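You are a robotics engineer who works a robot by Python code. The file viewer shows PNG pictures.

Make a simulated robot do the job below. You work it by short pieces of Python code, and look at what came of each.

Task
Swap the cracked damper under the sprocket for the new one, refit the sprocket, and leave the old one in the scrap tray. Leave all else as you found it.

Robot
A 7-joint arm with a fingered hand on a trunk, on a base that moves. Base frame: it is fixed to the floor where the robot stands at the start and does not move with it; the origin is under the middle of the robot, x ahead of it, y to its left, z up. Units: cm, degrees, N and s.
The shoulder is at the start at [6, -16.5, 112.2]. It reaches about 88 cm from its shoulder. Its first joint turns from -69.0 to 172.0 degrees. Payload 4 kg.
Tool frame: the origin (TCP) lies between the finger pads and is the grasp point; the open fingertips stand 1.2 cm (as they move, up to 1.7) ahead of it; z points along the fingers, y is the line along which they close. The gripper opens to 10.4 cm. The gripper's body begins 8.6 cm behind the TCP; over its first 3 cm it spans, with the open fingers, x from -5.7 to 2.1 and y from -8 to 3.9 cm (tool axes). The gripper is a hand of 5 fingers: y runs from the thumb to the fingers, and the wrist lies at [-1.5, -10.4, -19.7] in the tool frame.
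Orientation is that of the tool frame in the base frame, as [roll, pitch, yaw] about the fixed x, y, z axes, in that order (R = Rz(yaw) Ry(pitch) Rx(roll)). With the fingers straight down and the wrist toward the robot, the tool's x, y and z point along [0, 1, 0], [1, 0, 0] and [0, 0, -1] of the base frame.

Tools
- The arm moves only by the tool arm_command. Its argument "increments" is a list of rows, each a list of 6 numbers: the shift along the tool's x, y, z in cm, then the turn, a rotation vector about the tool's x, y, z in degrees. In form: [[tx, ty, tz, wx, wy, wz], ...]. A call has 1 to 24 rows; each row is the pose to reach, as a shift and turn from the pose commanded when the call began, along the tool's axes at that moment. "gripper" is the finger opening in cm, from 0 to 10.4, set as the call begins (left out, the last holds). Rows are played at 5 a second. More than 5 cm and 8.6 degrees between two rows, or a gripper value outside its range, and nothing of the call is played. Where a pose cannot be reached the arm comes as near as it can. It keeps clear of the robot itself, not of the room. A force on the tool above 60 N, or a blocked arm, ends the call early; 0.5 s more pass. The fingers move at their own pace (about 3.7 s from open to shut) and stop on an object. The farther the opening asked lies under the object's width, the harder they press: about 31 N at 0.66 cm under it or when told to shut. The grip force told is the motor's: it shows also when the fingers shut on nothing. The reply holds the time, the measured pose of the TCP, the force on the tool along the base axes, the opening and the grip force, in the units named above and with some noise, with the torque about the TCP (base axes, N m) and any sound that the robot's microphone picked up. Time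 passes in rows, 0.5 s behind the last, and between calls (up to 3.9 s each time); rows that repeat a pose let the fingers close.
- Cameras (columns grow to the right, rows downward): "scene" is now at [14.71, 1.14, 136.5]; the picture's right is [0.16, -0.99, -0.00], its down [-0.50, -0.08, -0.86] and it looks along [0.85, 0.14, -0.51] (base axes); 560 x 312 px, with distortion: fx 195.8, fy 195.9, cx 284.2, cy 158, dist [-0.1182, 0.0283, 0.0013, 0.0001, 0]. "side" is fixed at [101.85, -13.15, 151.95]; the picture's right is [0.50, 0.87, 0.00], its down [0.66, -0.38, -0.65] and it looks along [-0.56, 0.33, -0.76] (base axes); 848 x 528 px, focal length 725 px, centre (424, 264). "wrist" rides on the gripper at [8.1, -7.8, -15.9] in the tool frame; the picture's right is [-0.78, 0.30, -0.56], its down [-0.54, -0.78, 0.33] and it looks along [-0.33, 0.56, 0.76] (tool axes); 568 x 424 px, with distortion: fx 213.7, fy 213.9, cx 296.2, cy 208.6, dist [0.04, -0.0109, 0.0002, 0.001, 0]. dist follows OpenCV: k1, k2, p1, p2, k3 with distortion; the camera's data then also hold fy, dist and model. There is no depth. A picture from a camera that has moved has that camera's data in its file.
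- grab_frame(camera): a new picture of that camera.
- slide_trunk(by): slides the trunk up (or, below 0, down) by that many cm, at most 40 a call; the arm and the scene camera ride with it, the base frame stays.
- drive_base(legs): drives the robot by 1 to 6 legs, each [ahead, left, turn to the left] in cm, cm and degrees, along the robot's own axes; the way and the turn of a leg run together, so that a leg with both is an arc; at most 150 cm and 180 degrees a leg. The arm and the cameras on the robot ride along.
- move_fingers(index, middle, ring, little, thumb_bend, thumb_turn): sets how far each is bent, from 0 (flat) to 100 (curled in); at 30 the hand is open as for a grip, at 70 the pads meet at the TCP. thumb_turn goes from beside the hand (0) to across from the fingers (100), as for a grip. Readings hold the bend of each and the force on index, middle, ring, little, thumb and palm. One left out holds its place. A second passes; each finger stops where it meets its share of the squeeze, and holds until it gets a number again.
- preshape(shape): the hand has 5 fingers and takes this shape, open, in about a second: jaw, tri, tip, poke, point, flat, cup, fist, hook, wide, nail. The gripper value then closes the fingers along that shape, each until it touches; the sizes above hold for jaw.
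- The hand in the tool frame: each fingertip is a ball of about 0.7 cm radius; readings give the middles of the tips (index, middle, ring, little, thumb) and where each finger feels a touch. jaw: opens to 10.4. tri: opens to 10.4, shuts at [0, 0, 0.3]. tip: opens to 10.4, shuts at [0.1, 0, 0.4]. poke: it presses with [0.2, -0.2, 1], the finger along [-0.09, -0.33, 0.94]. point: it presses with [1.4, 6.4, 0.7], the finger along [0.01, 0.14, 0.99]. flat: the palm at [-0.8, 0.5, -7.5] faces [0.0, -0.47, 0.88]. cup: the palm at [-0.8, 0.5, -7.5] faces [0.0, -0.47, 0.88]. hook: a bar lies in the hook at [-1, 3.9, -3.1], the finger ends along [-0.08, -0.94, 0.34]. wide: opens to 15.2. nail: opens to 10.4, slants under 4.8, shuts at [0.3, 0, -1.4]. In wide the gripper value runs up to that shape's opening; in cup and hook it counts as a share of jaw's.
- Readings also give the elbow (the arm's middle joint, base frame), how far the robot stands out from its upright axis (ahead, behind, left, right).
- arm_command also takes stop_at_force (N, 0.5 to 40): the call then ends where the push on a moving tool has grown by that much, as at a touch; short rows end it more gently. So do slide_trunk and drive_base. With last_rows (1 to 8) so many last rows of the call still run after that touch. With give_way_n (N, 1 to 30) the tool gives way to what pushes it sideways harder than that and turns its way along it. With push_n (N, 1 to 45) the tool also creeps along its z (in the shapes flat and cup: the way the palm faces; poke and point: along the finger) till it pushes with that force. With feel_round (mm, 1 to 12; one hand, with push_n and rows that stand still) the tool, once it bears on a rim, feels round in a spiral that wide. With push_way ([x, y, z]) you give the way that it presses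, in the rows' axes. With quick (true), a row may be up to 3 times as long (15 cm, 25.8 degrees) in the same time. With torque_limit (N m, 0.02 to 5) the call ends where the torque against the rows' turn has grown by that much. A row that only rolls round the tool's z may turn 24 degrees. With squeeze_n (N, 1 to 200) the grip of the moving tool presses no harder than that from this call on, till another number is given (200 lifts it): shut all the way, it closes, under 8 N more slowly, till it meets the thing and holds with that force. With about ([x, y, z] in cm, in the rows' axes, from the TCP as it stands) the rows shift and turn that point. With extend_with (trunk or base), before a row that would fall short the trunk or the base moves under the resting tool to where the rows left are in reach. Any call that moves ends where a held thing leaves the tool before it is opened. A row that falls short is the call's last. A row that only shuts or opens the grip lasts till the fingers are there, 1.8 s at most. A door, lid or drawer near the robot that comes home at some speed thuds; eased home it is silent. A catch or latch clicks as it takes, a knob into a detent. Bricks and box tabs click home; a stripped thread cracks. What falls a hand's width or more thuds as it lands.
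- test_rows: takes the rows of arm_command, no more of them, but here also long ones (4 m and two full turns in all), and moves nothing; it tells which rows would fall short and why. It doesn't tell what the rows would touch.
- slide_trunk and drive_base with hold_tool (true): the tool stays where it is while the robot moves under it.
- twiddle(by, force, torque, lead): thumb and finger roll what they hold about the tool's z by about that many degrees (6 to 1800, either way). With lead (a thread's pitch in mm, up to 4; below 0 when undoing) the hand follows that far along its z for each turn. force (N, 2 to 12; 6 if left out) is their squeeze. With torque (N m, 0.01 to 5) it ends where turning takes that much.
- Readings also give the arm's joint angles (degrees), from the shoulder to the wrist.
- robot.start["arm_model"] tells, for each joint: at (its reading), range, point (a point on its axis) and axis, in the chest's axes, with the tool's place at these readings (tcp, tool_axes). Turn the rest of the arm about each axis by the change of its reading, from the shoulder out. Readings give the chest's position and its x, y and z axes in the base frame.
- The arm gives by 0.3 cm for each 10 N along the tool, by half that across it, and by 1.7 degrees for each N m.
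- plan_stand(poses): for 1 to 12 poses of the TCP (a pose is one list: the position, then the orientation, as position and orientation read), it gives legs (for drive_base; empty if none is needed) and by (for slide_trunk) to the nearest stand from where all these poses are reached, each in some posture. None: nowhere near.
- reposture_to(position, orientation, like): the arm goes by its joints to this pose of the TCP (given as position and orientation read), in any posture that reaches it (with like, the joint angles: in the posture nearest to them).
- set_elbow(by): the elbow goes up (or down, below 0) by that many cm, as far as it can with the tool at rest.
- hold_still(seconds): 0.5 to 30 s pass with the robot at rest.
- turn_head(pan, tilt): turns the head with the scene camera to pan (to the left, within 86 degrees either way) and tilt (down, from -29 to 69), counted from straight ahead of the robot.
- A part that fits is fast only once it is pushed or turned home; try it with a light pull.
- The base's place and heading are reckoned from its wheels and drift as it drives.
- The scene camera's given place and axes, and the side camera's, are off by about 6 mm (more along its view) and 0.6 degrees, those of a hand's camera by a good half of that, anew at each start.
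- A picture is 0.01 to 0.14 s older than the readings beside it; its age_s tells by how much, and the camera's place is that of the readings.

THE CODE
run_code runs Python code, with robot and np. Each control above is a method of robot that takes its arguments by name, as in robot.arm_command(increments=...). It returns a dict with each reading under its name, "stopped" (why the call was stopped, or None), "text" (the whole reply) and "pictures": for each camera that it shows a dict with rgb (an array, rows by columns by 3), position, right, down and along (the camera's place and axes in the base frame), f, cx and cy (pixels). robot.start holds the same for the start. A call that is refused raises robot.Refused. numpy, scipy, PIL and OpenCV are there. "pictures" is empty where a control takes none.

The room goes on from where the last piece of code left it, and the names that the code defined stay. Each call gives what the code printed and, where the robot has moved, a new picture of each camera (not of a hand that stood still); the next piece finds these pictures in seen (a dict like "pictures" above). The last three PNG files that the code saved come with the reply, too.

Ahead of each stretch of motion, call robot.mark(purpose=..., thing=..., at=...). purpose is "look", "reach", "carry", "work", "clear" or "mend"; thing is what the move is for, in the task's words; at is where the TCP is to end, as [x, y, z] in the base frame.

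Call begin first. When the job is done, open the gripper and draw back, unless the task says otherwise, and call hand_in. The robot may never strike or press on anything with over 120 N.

Request:
begin()

```text
The code runs in /workdir/runs/start0.
time: 0.0
position: [49.92, -15.06, 104.38]
orientation: [180.0, -0.1, 89.8]
ft_force: [0.1, 0.5, 0.1]
ft_torque: [0.0, -0.01, -0.01]
finger_gap: 10.38
finger_force: 0.1
shape: jaw
bend: [30.0, 30.0, 30.0, 30.0, 30.0, 97.0]
finger forces: [0.0, 0.0, 0.0, 0.0, 0.0, 0.0]
fingertips: [[0.63, 5.82, 0.27], [-1.18, 5.88, 0.43], [-2.76, 5.91, -0.03], [-4.3, 5.75, -1.84], [0.02, -5.92, 0.22]]
joint angles: [106.2, 57.8, -85.7, 122.3, 73.4, -84.7, 64.9]
elbow: [25.24, -44.17, 117.69]
trunk travel left (down, up): [-61.7, 29.3]
robot x, y, heading: [0.05, 0.12, 0.0]
stands out: [57.6, 24.0, 24.0, 51.1]
chest position: [0.32, -0.43, 112.14]
chest axes: [[1.0, 0.0, -0.0022], [0.0, 1.0, 0.0029], [0.0022, -0.0029, 1.0]]
head pan, tilt: [9.2, 30.4]
at 0 s; pictures: scene, wrist, side
```

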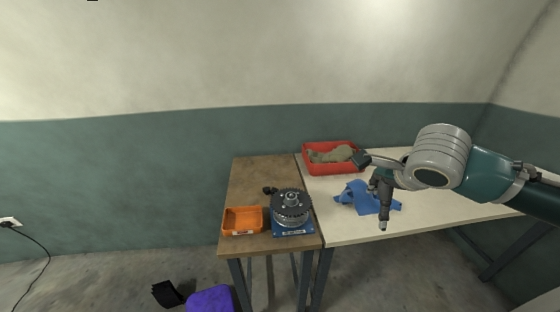

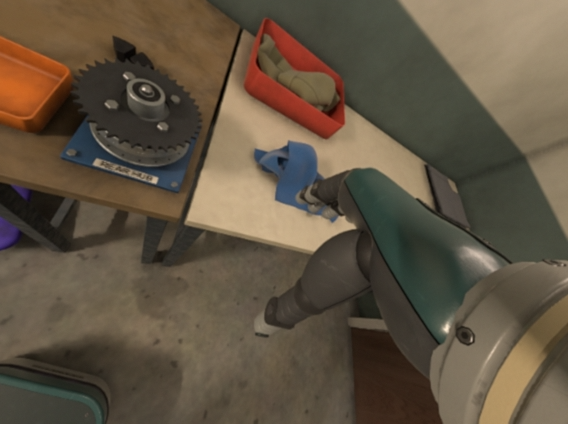

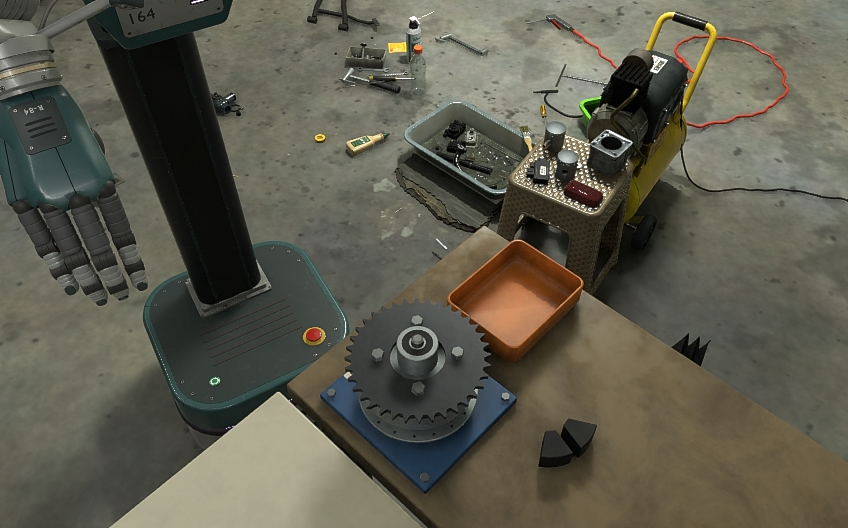

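```python
from PIL import Image
import cv2, json
S=robot.start
print(S.keys())
print(S['arm_model'])
P=S['pictures']
for k,v in P.items():
    print(k,{a:(b if a!='rgb' else b.shape) for a,b in v.items()})
def crop(p,box,s,name):
    im=Image.fromarray(np.asarray(p['rgb']).astype(np.uint8)).crop(box)
    im=im.resize((im.width*s,im.height*s),Image.LANCZOS); im.save(name)
crop(P['side'],(300,220,640,510),4,'a.png')
crop(P['wrist'],(0,10,240,220),5,'b.png')
crop(P['scene'],(200,140,360,270),7,'c.png')
```

```text
dict_keys(['stopped', 'text', 'time', 'position', 'orientation', 'ft_force', 'ft_torque', 'finger_gap', 'finger_force', 'shape', 'bend', 'finger forces', 'fingertips', 'joint angles', 'elbow', 'trunk travel left (down, up)', 'robot x, y, heading', 'stands out', 'chest position', 'chest axes', 'head pan, tilt', 'pictures', 'arm_model'])
{'at': [106.17, 57.84, -85.69, 122.31, 73.36, -84.73, 64.86], 'range': [[-66.0, 170.0], [-23.0, 147.0], [-147.0, 147.0], [2.0, 144.0], [-164.0, 164.0], [-115.0, 115.0], [-172.0, 172.0]], 'point': [[5.75, -9.18, 0.03], [5.75, -16.18, 0.05], [10.96, -24.81, 1.6], [24.7, -43.88, 5.83], [30.44, -35.51, 8.24], [39.02, -15.89, 12.13], [42.34, -15.92, 7.75]], 'axis': [[0.0, -1.0, 0.0029], [0.2806, -0.0028, -0.9598], [0.511, -0.8461, 0.1518], [-0.3408, -0.0373, 0.9394], [0.3939, 0.9016, 0.1787], [0.7203, -0.4236, 0.5493], [0.6048, -0.0045, -0.7964]], 'slides': [False, False, False, False, False, False, False], 'tcp': [49.54, -14.5, -7.56], 'tool_axes': [[0.0017, 1.0, -0.0044], [1.0, -0.0016, 0.0037], [0.0037, -0.0044, -1.0]]}
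scene {'position': array([ 14.71,   1.14, 136.5 ]), 'right': array([ 0.1599, -0.9871, -0.0032]), 'down': array([-0.5021, -0.0785, -0.8612]), 'along': array([ 0.8499,  0.1393, -0.5082]), 'f': 195.8, 'cx': 284.2, 'cy': 158.0, 'fy': 195.9, 'dist': array([-1.182e-01,  2.830e-02,  1.300e-03,  1.000e-04,  0.000e+00]), 'model': 'radial', 'age_s': 0.035, 'rgb': (312, 560, 3)}
wrist {'position': array([ 42.1 ,  -6.93, 120.37]), 'right': array([ 0.2957, -0.7769,  0.556 ]), 'down': array([-0.7773, -0.5339, -0.3326]), 'along': array([ 0.5553, -0.3339, -0.7617]), 'f': 213.7, 'cx': 296.2, 'cy': 208.6, 'fy': 213.9, 'dist': array([ 0.04  , -0.0109,  0.0002,  0.001 ,  0.    ]), 'model': 'radial', 'age_s': 0.037, 'rgb': (424, 568, 3)}
side {'position': array([101.85, -13.15, 151.95]), 'right': array([0.5  , 0.866, 0.   ]), 'down': array([ 0.6567, -0.3791, -0.652 ]), 'along': array([-0.5646,  0.326 , -0.7582]), 'f': 725.3, 'cx': 424.0, 'cy': 264.0, 'age_s': 0.064, 'rgb': (528, 848, 3)}
at 0 s; pictures: a.png, b.png, c.png
```

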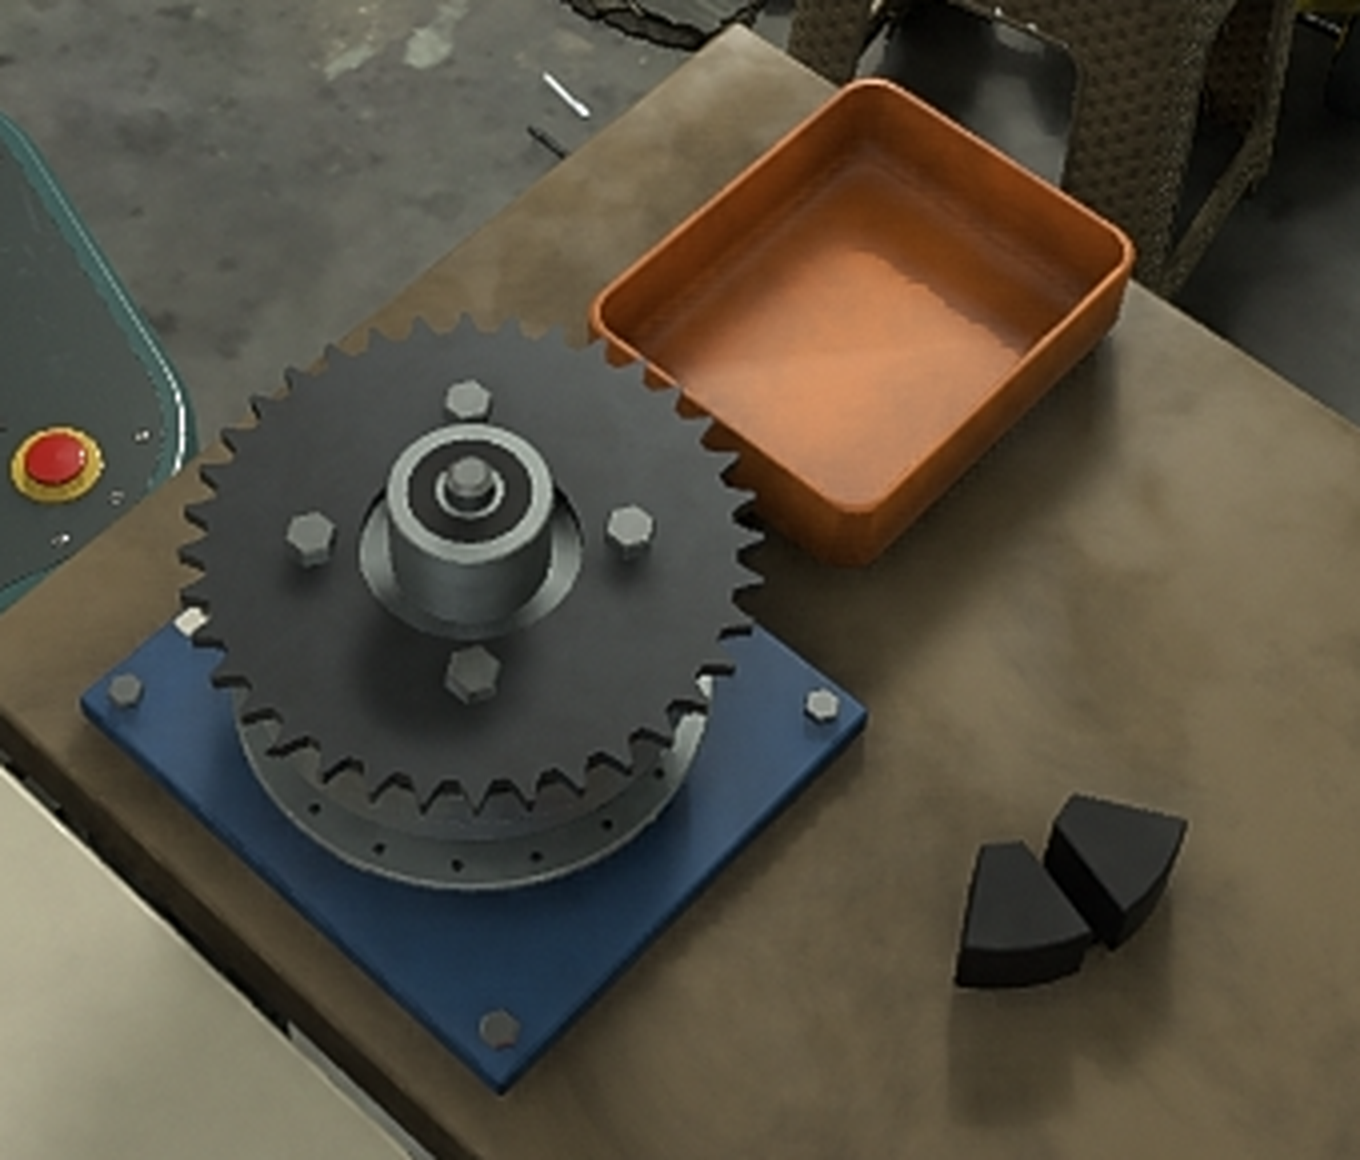

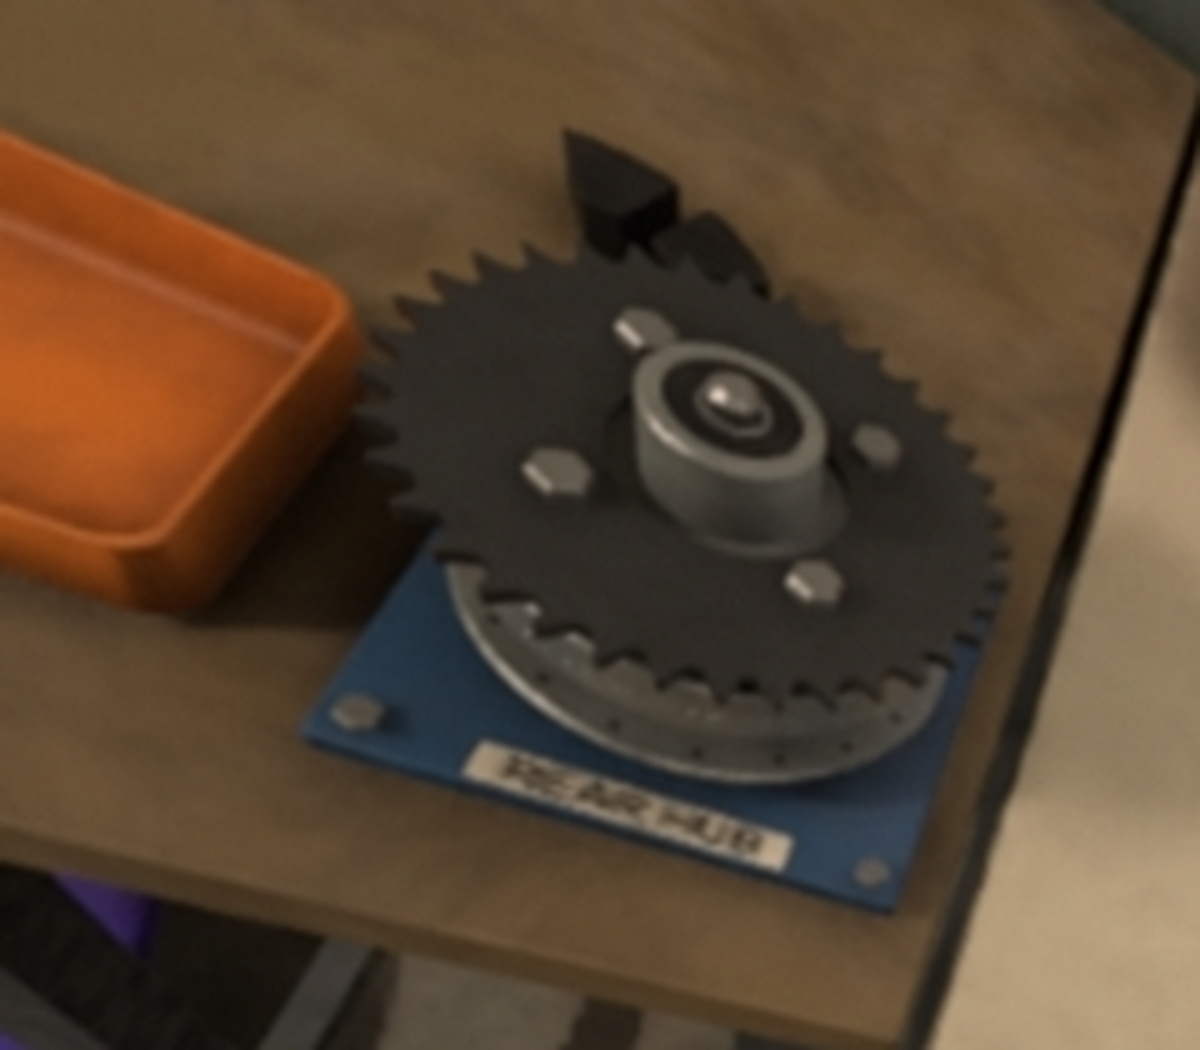

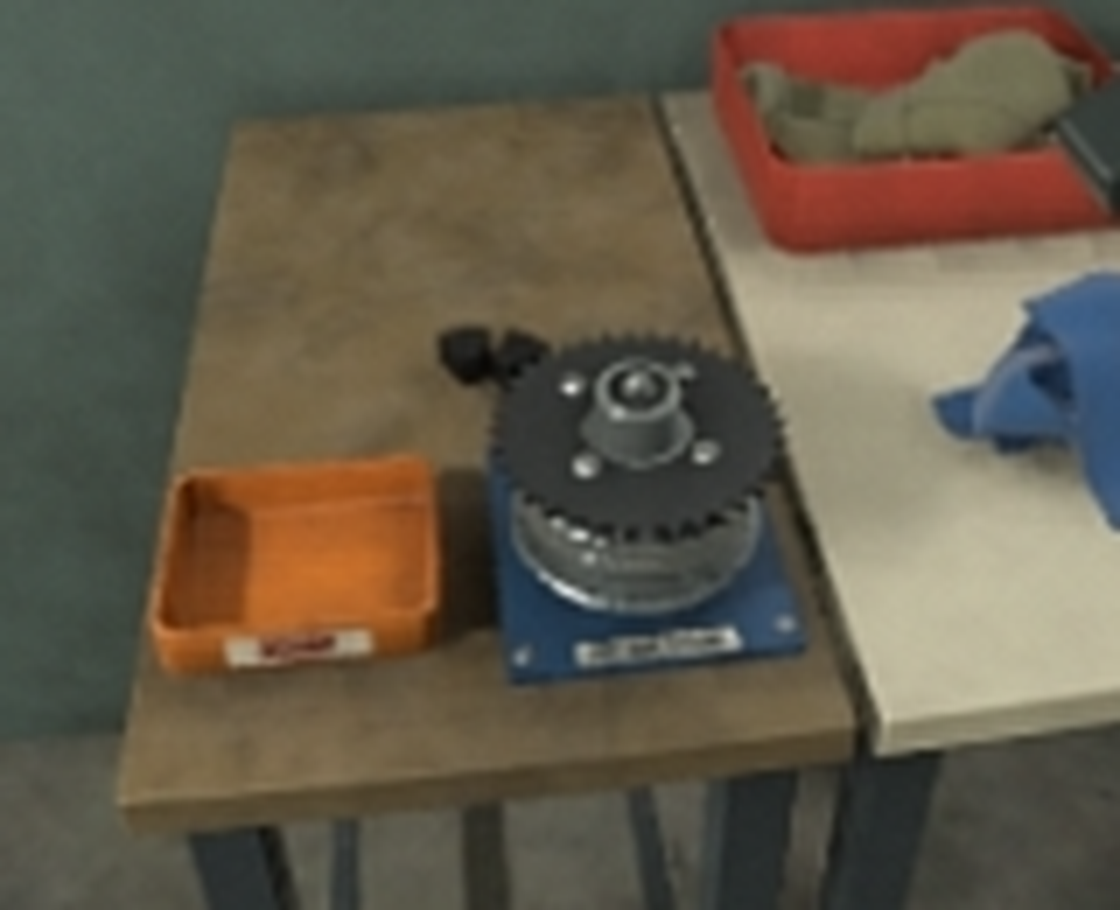

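```python
from scipy.spatial.transform import Rotation as Rot
from scipy.optimize import least_squares
def Kd(p):
    K=np.array([[p['f'],0,p['cx']],[0,p.get('fy',p['f']),p['cy']],[0,0,1.]])
    d=np.array(p['dist'],float) if 'dist' in p else np.zeros(5)
    return K,d
def Rc(p): return np.array([p['right'],p['down'],p['along']],float)
def ray(p,uv):
    K,d=Kd(p)
    n=cv2.undistortPointsIter(np.array([[uv]],float),K,d,None,None,(cv2.TERM_CRITERIA_COUNT|cv2.TERM_CRITERIA_EPS,100,1e-9))[0,0]
    v=Rc(p).T@np.array([n[0],n[1],1]); return np.array(p['position'],float),v/np.linalg.norm(v)
def proj(p,X):
    X=np.atleast_2d(np.array(X,float)); K,d=Kd(p)
    c=(X-p['position'])@Rc(p).T
    return cv2.projectPoints(c.reshape(-1,1,3),np.zeros(3),np.zeros(3),K,d)[0].reshape(-1,2)
def onz(p,uv,z):
    o,v=ray(p,uv); return o+v*(z-o[2])/v[2]
def tri(obs):
    A=np.zeros((3,3));b=np.zeros(3);rs=[]
    for p,uv in obs:
        o,v=ray(p,uv);M=np.eye(3)-np.outer(v,v);A+=M;b+=M@o;rs.append((o,M))
    X=np.linalg.solve(A,b)
    return X.round(2),[round(float(np.linalg.norm(M@(X-o))),2) for o,M in rs]
sa=lambda x,y:(300+x/4-.5,220+y/4-.5)
wb=lambda x,y:(x/5-.5,10+y/5-.5)
sc=lambda x,y:(200+x/7-.5,140+y/7-.5)
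pts={
'axle':(sa(470,472),wb(733,390),sc(638,381)),
'bolt_nearR':(sa(311,533),wb(815,578),sc(706,452)),
'bolt_nearL':(sa(468,398),wb(558,468),sc(586,465)),
'bolt_farL':(sa(630,524),wb(645,326),sc(572,385)),
'bolt_farR':(sa(472,670),wb(877,442),sc(682,371)),
'pl_nearR':(sa(125,689),wb(872,870),sc(787,623)),
}
for k,v in pts.items():
    print(k,tri([(P['side'],v[0]),(P['wrist'],v[1]),(P['scene'],v[2])]),tri([(P['side'],v[0]),(P['wrist'],v[1])]))
print('plate corner',tri([(P['side'],sa(82,700)),(P['wrist'],wb(893,905))]))
print('damper',tri([(P['side'],sa(1187,821)),(P['wrist'],wb(565,128))]))
print('table corner',tri([(P['side'],sa(742,27)),(P['scene'],sc(118,803))]))
```

```text
axle (array([65.24,  7.34, 92.16]), [0.24, 0.33, 0.15]) (array([65.18,  7.43, 91.99]), [0.26, 0.26])
bolt_nearR (array([63.37,  3.74, 89.72]), [0.27, 0.35, 0.17]) (array([63.29,  3.82, 89.51]), [0.29, 0.29])
bolt_nearL (array([61.64,  9.31, 89.75]), [0.26, 0.33, 0.14]) (array([61.58,  9.41, 89.57]), [0.28, 0.28])
bolt_farL (array([67.2 , 10.97, 89.74]), [0.28, 0.36, 0.14]) (array([67.16, 11.06, 89.58]), [0.3, 0.3])
bolt_farR (array([68.97,  5.4 , 89.75]), [0.35, 0.34, 0.23]) (array([68.88,  5.42, 89.52]), [0.31, 0.31])
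pl_nearR (array([60.32, -0.93, 81.55]), [0.3, 0.44, 0.29]) (array([60.17, -0.86, 81.09]), [0.29, 0.29])
plate corner (array([59.63, -1.99, 80.64]), [0.27, 0.27])
damper (array([78.51, 21.82, 82.11]), [0.31, 0.31])
table corner (array([46.61, 28.34, 80.07]), [0.05, 0.05])
at 0 s; pictures: none, as the robot has not moved
```

```python
from PIL import ImageDraw
def avg(cam,n=6):
    ps=[robot.grab_frame(camera=cam)['pictures'][cam] for i in range(n)]
    p=dict(ps[-1]); p['rgb']=np.mean([q['rgb'].astype(float) for q in ps],0)
    for k in ('position','right','down','along'): p[k]=np.mean([q[k] for q in ps],0)
    return p
def rect(p,z,x0,x1,y0,y1,s=40,name=None,g=1.0,grid=True):
    # up = +x, left = +y
    xs=np.arange(x1,x0,-1/s); ys=np.arange(y1,y0,-1/s)
    Y,X=np.meshgrid(ys,xs)
    uv=proj(p,np.stack([X.ravel(),Y.ravel(),np.full(X.size,z)],1)).reshape(X.shape+(2,)).astype(np.float32)
    im=cv2.remap(np.asarray(p['rgb'],np.float32),uv[...,0],uv[...,1],cv2.INTER_CUBIC)
    im=(255*(np.clip(im,0,255)/255)**g).astype(np.uint8)
    I=Image.fromarray(im);D=ImageDraw.Draw(I)
    if grid:
        for x in range(int(np.ceil(x0)),int(x1)+1):
            D.text((0,(x1-x)*s-5),str(x),fill=(255,255,0))
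            for y in range(int(np.ceil(y0)),int(y1)+1):
                u,v=(y1-y)*s,(x1-x)*s; D.ellipse((u-1,v-1,u+1,v+1),fill=(0,255,0))
        for y in range(int(np.ceil(y0)),int(y1)+1): D.text(((y1-y)*s-5,0),str(y),fill=(255,255,0))
    if name: I.save(name)
    return I
def crop(p,box,s,name,g=1.0,curves=None):
    a=(255*(np.clip(np.asarray(p['rgb'],float),0,255)/255)**g).astype(np.uint8)
    im=Image.fromarray(a).crop(box)
    im=im.resize((im.width*s,im.height*s),Image.BICUBIC)
    if curves:
        D=ImageDraw.Draw(im)
        for c in curves:
            uv=(proj(p,c)+.5-np.array(box[:2]))*s
            for u,v in uv: D.ellipse((u-1,v-1,u+1,v+1),fill=(255,0,0))
    if name: im.save(name)
    return im
def circ(c,r,n=60):
    a=np.linspace(0,2*np.pi,n,endpoint=False)
    return np.array(c)+np.stack([r*np.cos(a),r*np.sin(a),0*a],1)
side0=avg('side');wr0=avg('wrist');sc0=avg('scene')
rect(side0,89.2,55,76,-3,18,50,'a.png',.7)
crop(side0,(525,405,610,480),13,'b.png',.5)
crop(side0,(365,305,470,405),11,'c.png',.8)
```

```text
at 0 s; pictures: a.png, b.png, c.png
```

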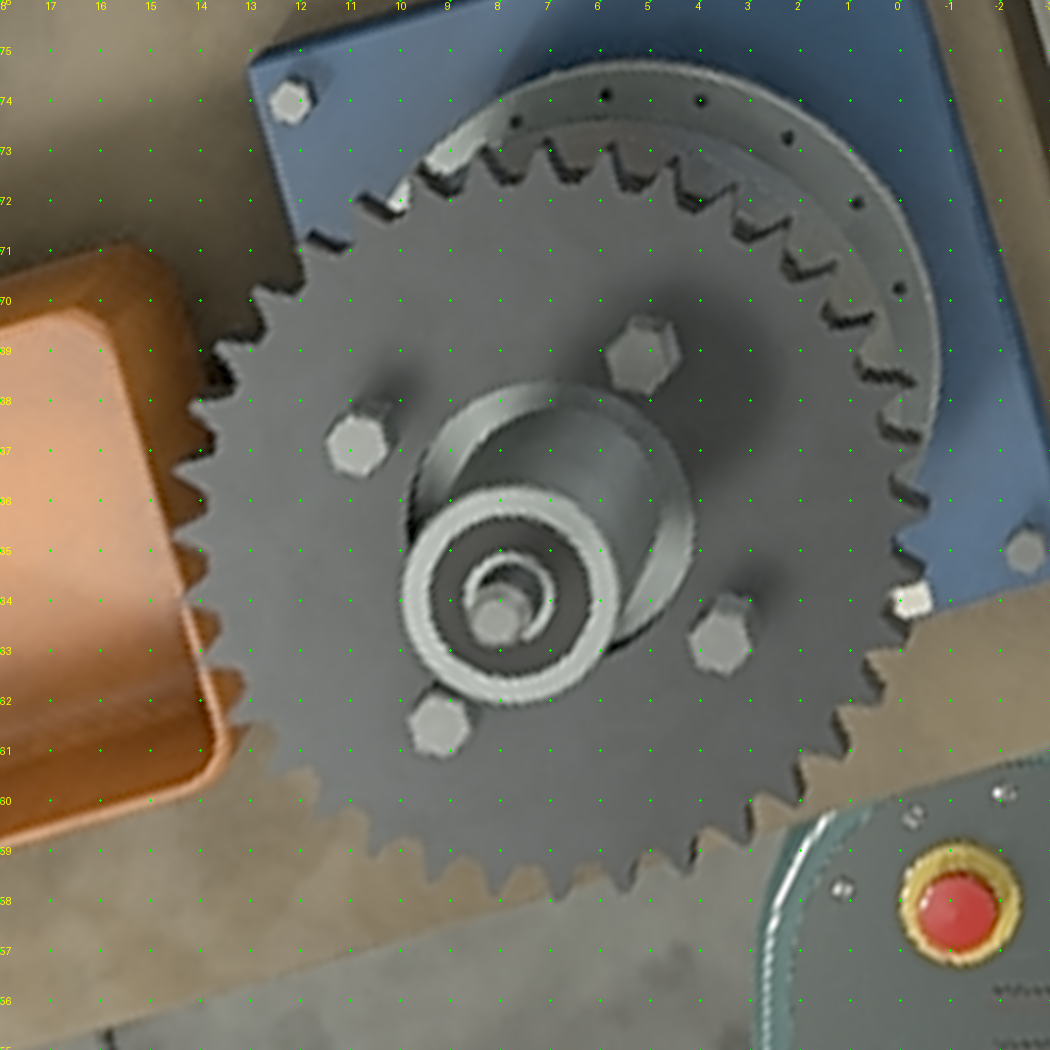

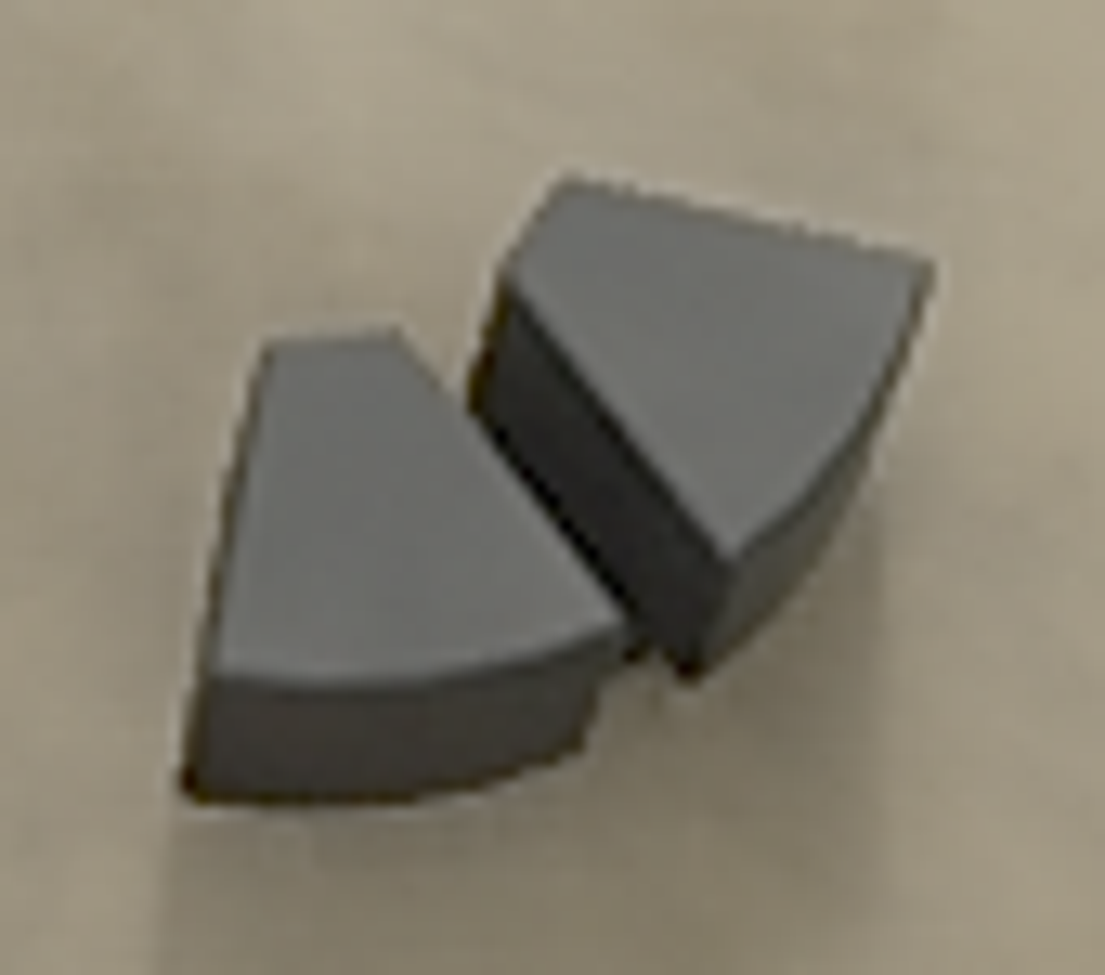

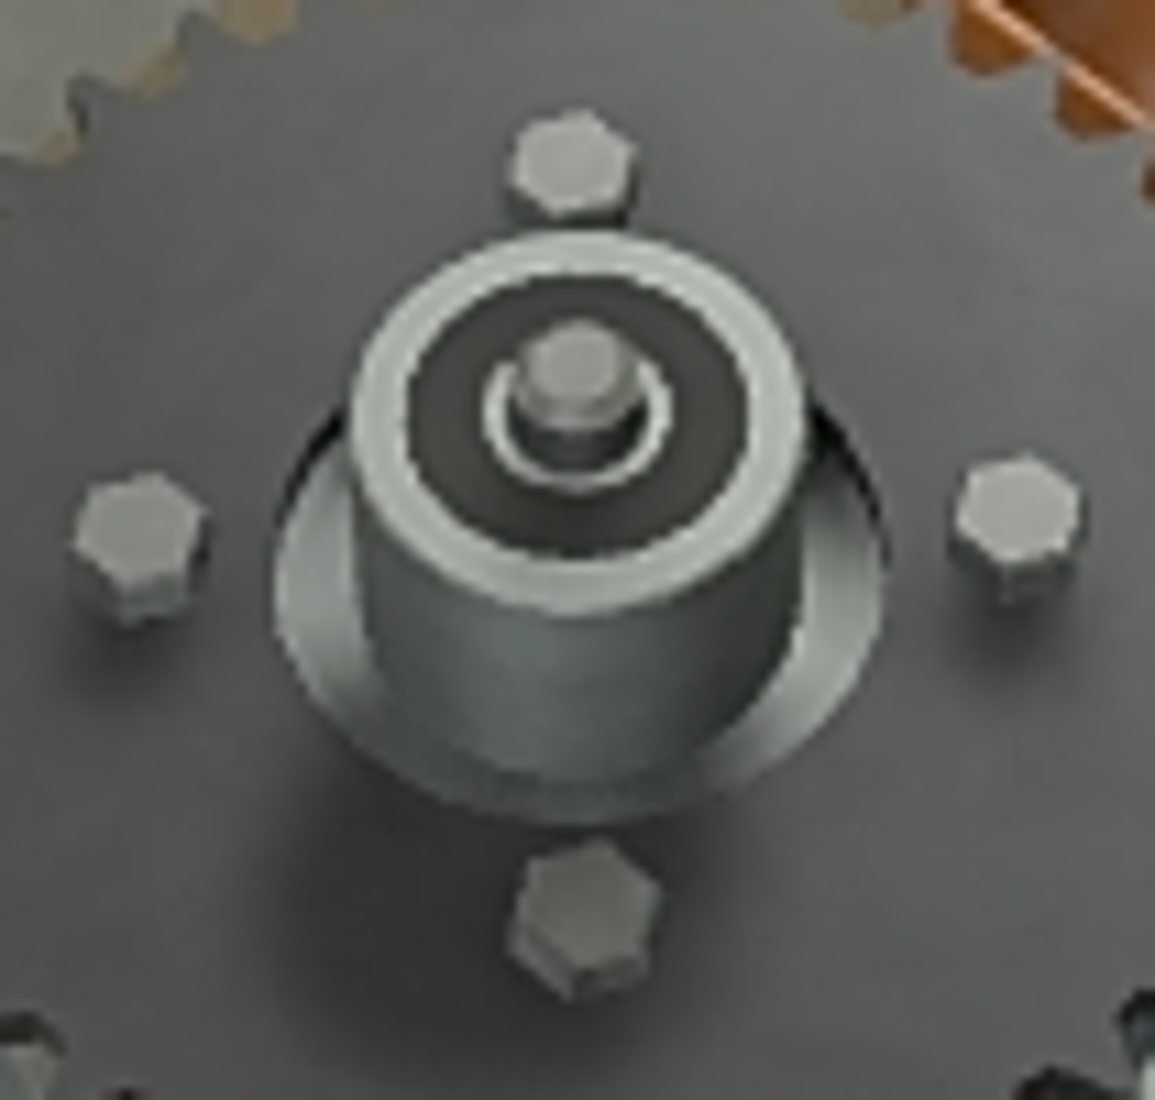

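```python
def rect2(p,z,x0,x1,y0,y1,s,name,step=5,g=.8):
    I=rect(p,z,x0,x1,y0,y1,s,None,g,False);D=ImageDraw.Draw(I)
    for x in range(x0,x1+1,step):
        D.text((0,(x1-x)*s-5),str(x),fill=(255,255,0))
        for y in range(y0,y1+1,step):
            u,v=(y1-y)*s,(x1-x)*s; D.ellipse((u-2,v-2,u+2,v+2),fill=(0,255,0))
    for y in range(y0,y1+1,step): D.text(((y1-y)*s-5,0),str(y),fill=(255,255,0))
    I.save(name)
rect2(side0,80,40,110,-25,50,13,'a.png')
rect2(sc0,80,40,125,-45,55,10,'b.png')
rect2(side0,0,-60,70,-40,110,7,'c.png',10)
```

```text
at 0 s; pictures: a.png, b.png, c.png
```

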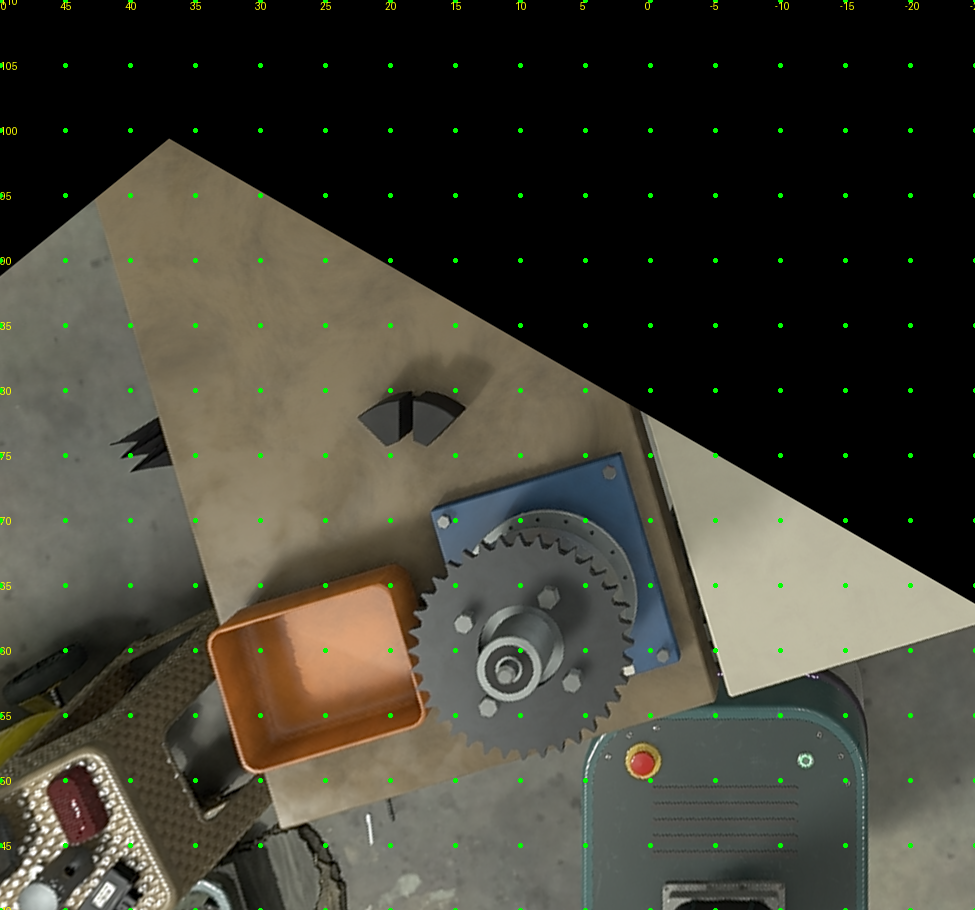

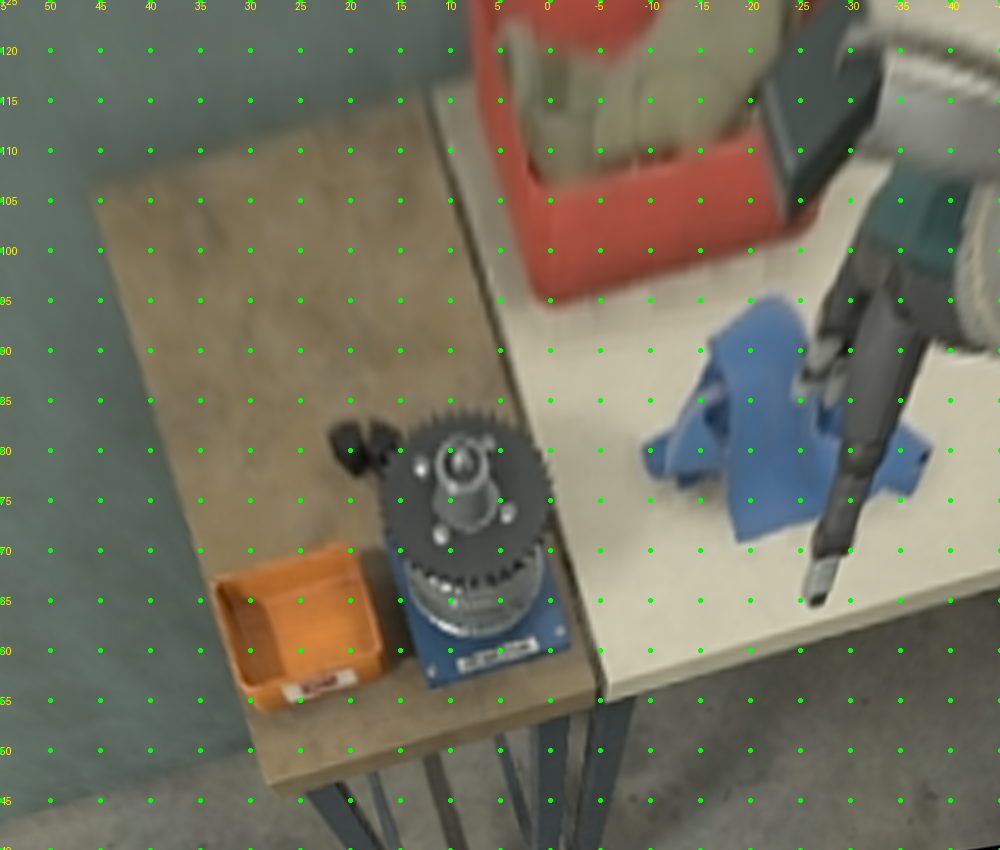

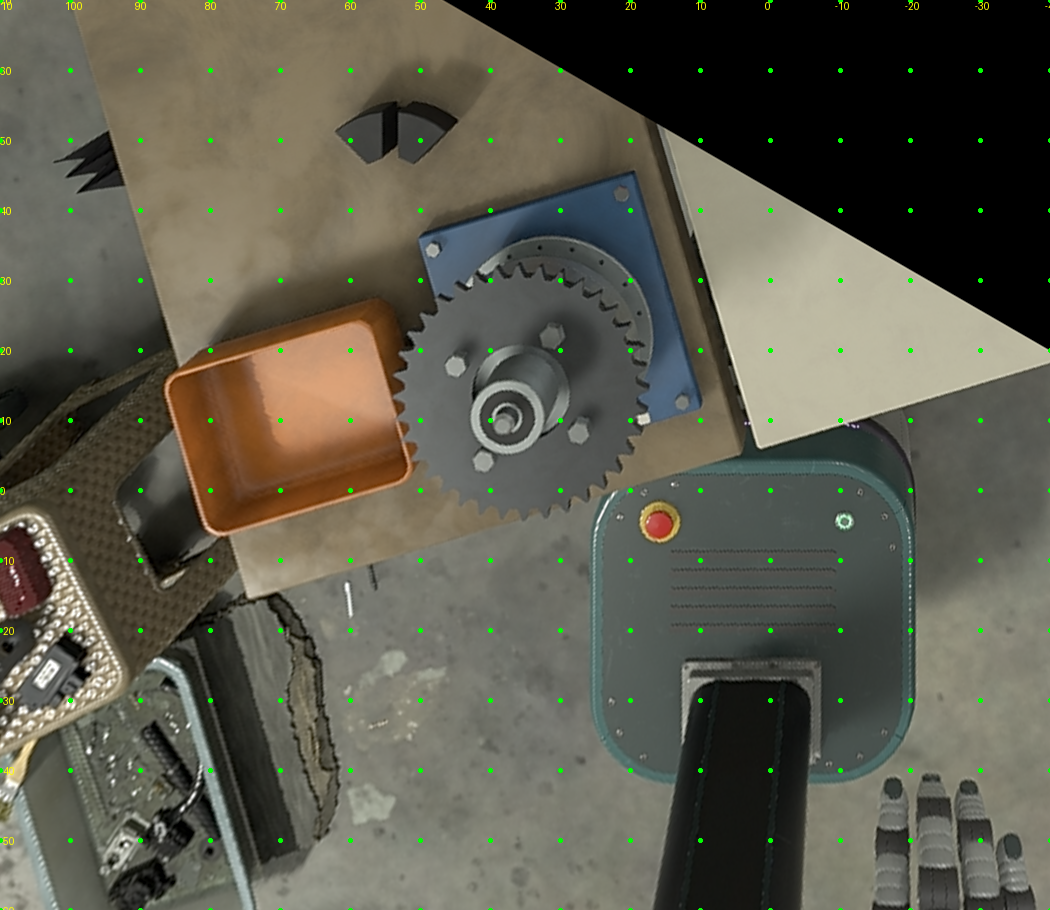

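```python
for nm,uv,z in [('purple',(232,287),10),('purple',(234,311),10),('purple0',(234,311),0),('purple',(187,305),10),('black',(168,293),0),('legL',(247,311),40),('legL top',(234,260),77),('legR top',(307,254),77)]:
    print(nm,onz(sc0,uv,z).round(1))
print('purple wrist',onz(wr0,(18,235),0).round(1),onz(wr0,(18,235),10).round(1),onz(wr0,(28,192),0).round(1))
AM=S['arm_model']
def fk(q):
    R=np.eye(3);t=np.zeros(3);pts=[]
    for i in range(7):
        a=np.array(AM['axis'][i]);p=np.array(AM['point'][i]);pts.append(R@p+t)
        Ri=Rot.from_rotvec(a/np.linalg.norm(a)*np.radians(q[i]-AM['at'][i])).as_matrix()
        t=R@(p-Ri@p)+t;R=R@Ri
    return R@np.array(AM['tcp'])+t,R@np.array(AM['tool_axes']).T,pts
lo,hi=np.array(AM['range']).T
def Rd(phi):  # tool down, tool y (thumb->fingers) along heading phi
    return Rot.from_euler('xyz',[180,0,90+phi],degrees=True).as_matrix()
def ik(p,R,q0):
    def f(q):
        a,B,_=fk(q);return np.r_[a-p,20*Rot.from_matrix(B@R.T).as_rotvec(),0.002*(q-q0)]
    r=least_squares(f,np.clip(q0,lo+1,hi-1),bounds=(lo,hi),max_nfev=60);return r.x,np.linalg.norm(r.fun[:6])
def tochest(X,phi,b):
    Rz=Rot.from_euler('z',b[2],degrees=True).as_matrix()
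    return Rz.T@(np.array(X)-[b[0],b[1],b[3]]),Rz.T@Rd(phi)
print(fk(AM['at'])[:2])
for b in [(14,13,10,112),(14,13,10,125)]:
  print(b)
  for nm,X in [('hub',(65.3,7.3,87)),('new',(79,18,81)),('rest',(88,29,84)),('rest2',(91,15,84)),('tray',(60,23,85))]:
    out=[]
    for sg in (1,-1):
        q=np.array(AM['at'])
        for phi in range(10,10+sg*200,sg*20):
            q,e=ik(*tochest(X,phi,b),q)
            if e<.2: out.append(phi)
    print(nm,sorted(set(out)))
```

```text
purple [66.7 42.7 10. ]
purple [54.  36.7 10. ]
purple0 [57.2 39.5  0. ]
purple [51.4 64.9 10. ]
black [58.1 86.5  0. ]
legL [45.8 22.7 40. ]
legL top [47.5 23.2 77. ]
legR top [53.6 -0.  77. ]
purple wrist [49.3 39.7  0. ] [48.7 35.8 10. ] [63.8 48.6  0. ]
(array([ 49.54, -14.5 ,  -7.56]), array([[ 0.0017,  1.    ,  0.0037],
       [ 1.    , -0.0016, -0.0044],
       [-0.0044,  0.0037, -1.    ]]))
(14, 13, 10, 112)
hub [-110, -90, -70, -50, -30, -10, 10, 30, 50, 70, 90, 110, 130, 150, 170, 190]
new [-90, -70, -50, -30, -10, 10, 30, 50, 70, 90, 110]
rest [-30, -10, 10, 30, 50]
rest2 [-50, -30, -10, 10, 30, 50]
tray [-90, -70, -50, -30, -10, 10, 30, 50, 70, 90, 110, 130, 150, 170, 190]
(14, 13, 10, 125)
hub [-90, -70, -50, -30, -10, 10, 30, 50, 70, 90, 110, 130, 150, 170, 190]
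new [-70, -50, -30, -10, 10, 30, 50, 70, 90]
rest [10, 30]
rest2 [-30, -10, 10, 30]
tray [-70, -50, -30, -10, 10, 30, 50, 70, 90, 110, 130, 150, 170, 190]
at 0 s; pictures: none, as the robot has not moved
```

```python
def show(r):
    print(r['text'])
robot.mark(purpose='reach',thing='sprocket',at=[65.5,7,104.4])
r=robot.drive_base(legs=[[15,11.8,10]]);show(r)
r=robot.preshape(shape='tri');show(r)
last=r
```

```text
time: 2.0
position: [65.81, 6.63, 104.33]
orientation: [-179.8, -0.2, 99.8]
ft_force: [0.0, -0.3, 0.5]
ft_torque: [-0.02, 0.01, -0.01]
finger_gap: 10.38
finger_force: 0.1
shape: jaw
bend: [30.0, 30.0, 30.0, 30.0, 30.0, 97.0]
finger forces: [0.1, 0.0, 0.1, 0.1, 0.1, 0.1]
fingertips: [[0.63, 5.82, 0.27], [-1.18, 5.88, 0.43], [-2.76, 5.91, -0.03], [-4.3, 5.75, -1.84], [0.02, -5.92, 0.22]]
joint angles: [106.1, 57.8, -85.7, 122.2, 73.4, -84.7, 64.8]
elbow: [45.87, -26.45, 117.71]
trunk travel left (down, up): [-61.7, 29.3]
robot x, y, heading: [13.9, 13.2, 9.7]
stands out: [57.7, 24.0, 24.0, 51.1]
chest position: [14.44, 12.81, 112.22]
chest axes: [[0.9853, 0.1708, -0.0025], [-0.1708, 0.9853, 0.0026], [0.0029, -0.0021, 1.0]]
head pan, tilt: [9.2, 30.4]
time: 2.9
position: [65.8, 6.6, 104.38]
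orientation: [-179.9, 0.0, 99.7]
ft_force: [-0.3, 0.3, -0.5]
ft_torque: [-0.01, 0.02, 0.03]
finger_gap: 10.21
finger_force: 0.0
shape: tri
bend: [31.0, 30.0, 93.0, 93.0, 30.0, 97.0]
finger forces: [0.0, 0.0, 0.1, 0.0, 0.0, 0.1]
fingertips: [[0.84, 5.79, 0.26], [-0.87, 5.89, 0.27], [-2.47, -0.7, -5.3], [-3.65, -0.95, -5.74], [0.02, -5.92, 0.22]]
joint angles: [106.1, 57.8, -85.7, 122.2, 73.4, -84.7, 64.8]
elbow: [45.87, -26.45, 117.71]
trunk travel left (down, up): [-61.7, 29.3]
robot x, y, heading: [13.93, 13.23, 9.7]
stands out: [57.6, 24.0, 24.0, 51.2]
chest position: [14.43, 12.8, 112.22]
chest axes: [[0.9853, 0.1706, -0.0022], [-0.1706, 0.9853, 0.0029], [0.0026, -0.0025, 1.0]]
head pan, tilt: [9.2, 30.4]
at 3 s; pictures: scene, wrist, side
```

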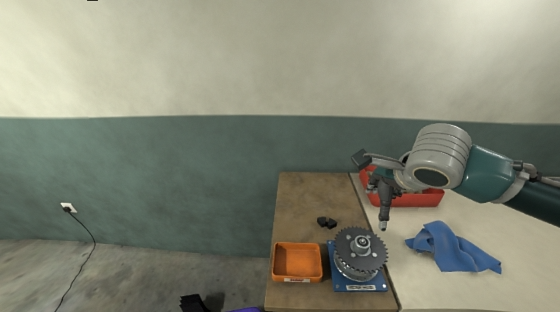

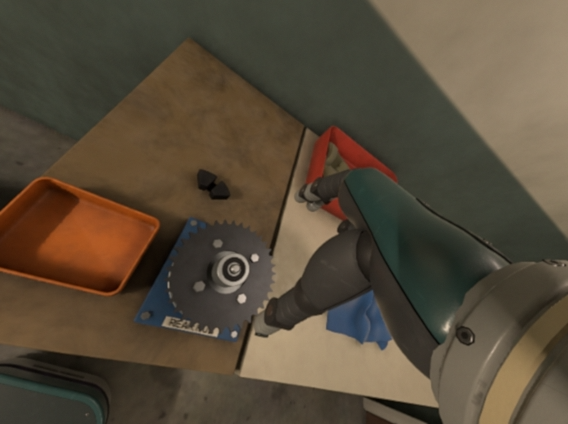

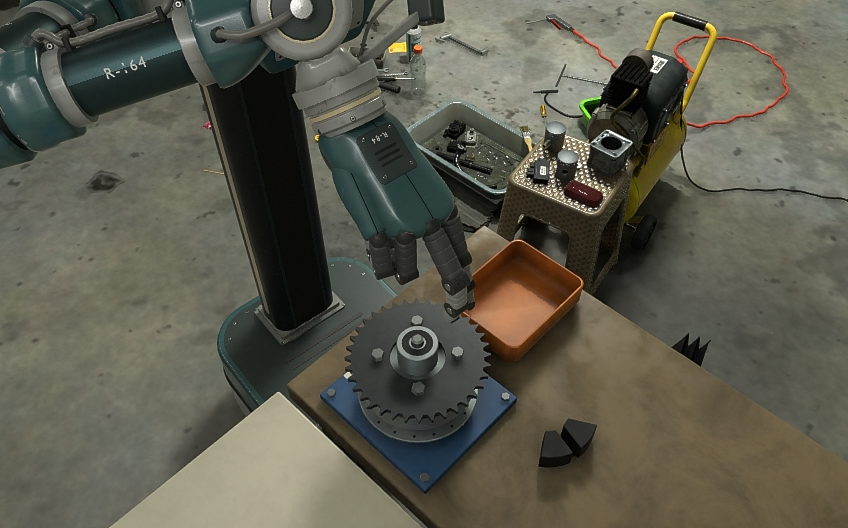

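```python
side1=avg('side');wr1=avg('wrist');sc1=avg('scene')
def pose(r): return np.array(r['position'],float),Rot.from_euler('xyz',r['orientation'],degrees=True).as_matrix()
def tips(r):
    p,R=pose(r);return p+np.array(r['fingertips'])@R.T
print({k:v for k,v in wr1.items() if k!='rgb'})
T=tips(last);print(T.round(2))
crop(wr1,(130,160,330,350),6,'a.png',.7,[T[[0,1,4]],circ((65.25,7.35,91.6),2.1)])
crop(side1,(400,240,500,340),10,'b.png',.7,[T[[0,1,4]]])
crop(sc1,(310,170,410,300),8,'c.png',.7,[T[[0,1,4]],circ((65.25,7.35,91.6),2.1)])
```

```text
{'position': array([ 56.73,  13.38, 120.39]), 'right': array([ 0.4228, -0.7167,  0.5546]), 'down': array([-0.6762, -0.6569, -0.3334]), 'along': array([ 0.6033, -0.2341, -0.7624]), 'f': 213.7, 'cx': 296.2, 'cy': 208.6, 'fy': 213.9, 'dist': array([ 0.04  , -0.0109,  0.0002,  0.001 ,  0.    ]), 'model': 'radial', 'age_s': 0.024}
[[ 71.37   8.4  104.11]
 [ 71.75   6.73 104.1 ]
 [ 65.54   4.05 109.68]
 [ 65.49   2.84 110.12]
 [ 59.96   5.62 104.17]]
at 3 s; pictures: a.png, b.png, c.png
```

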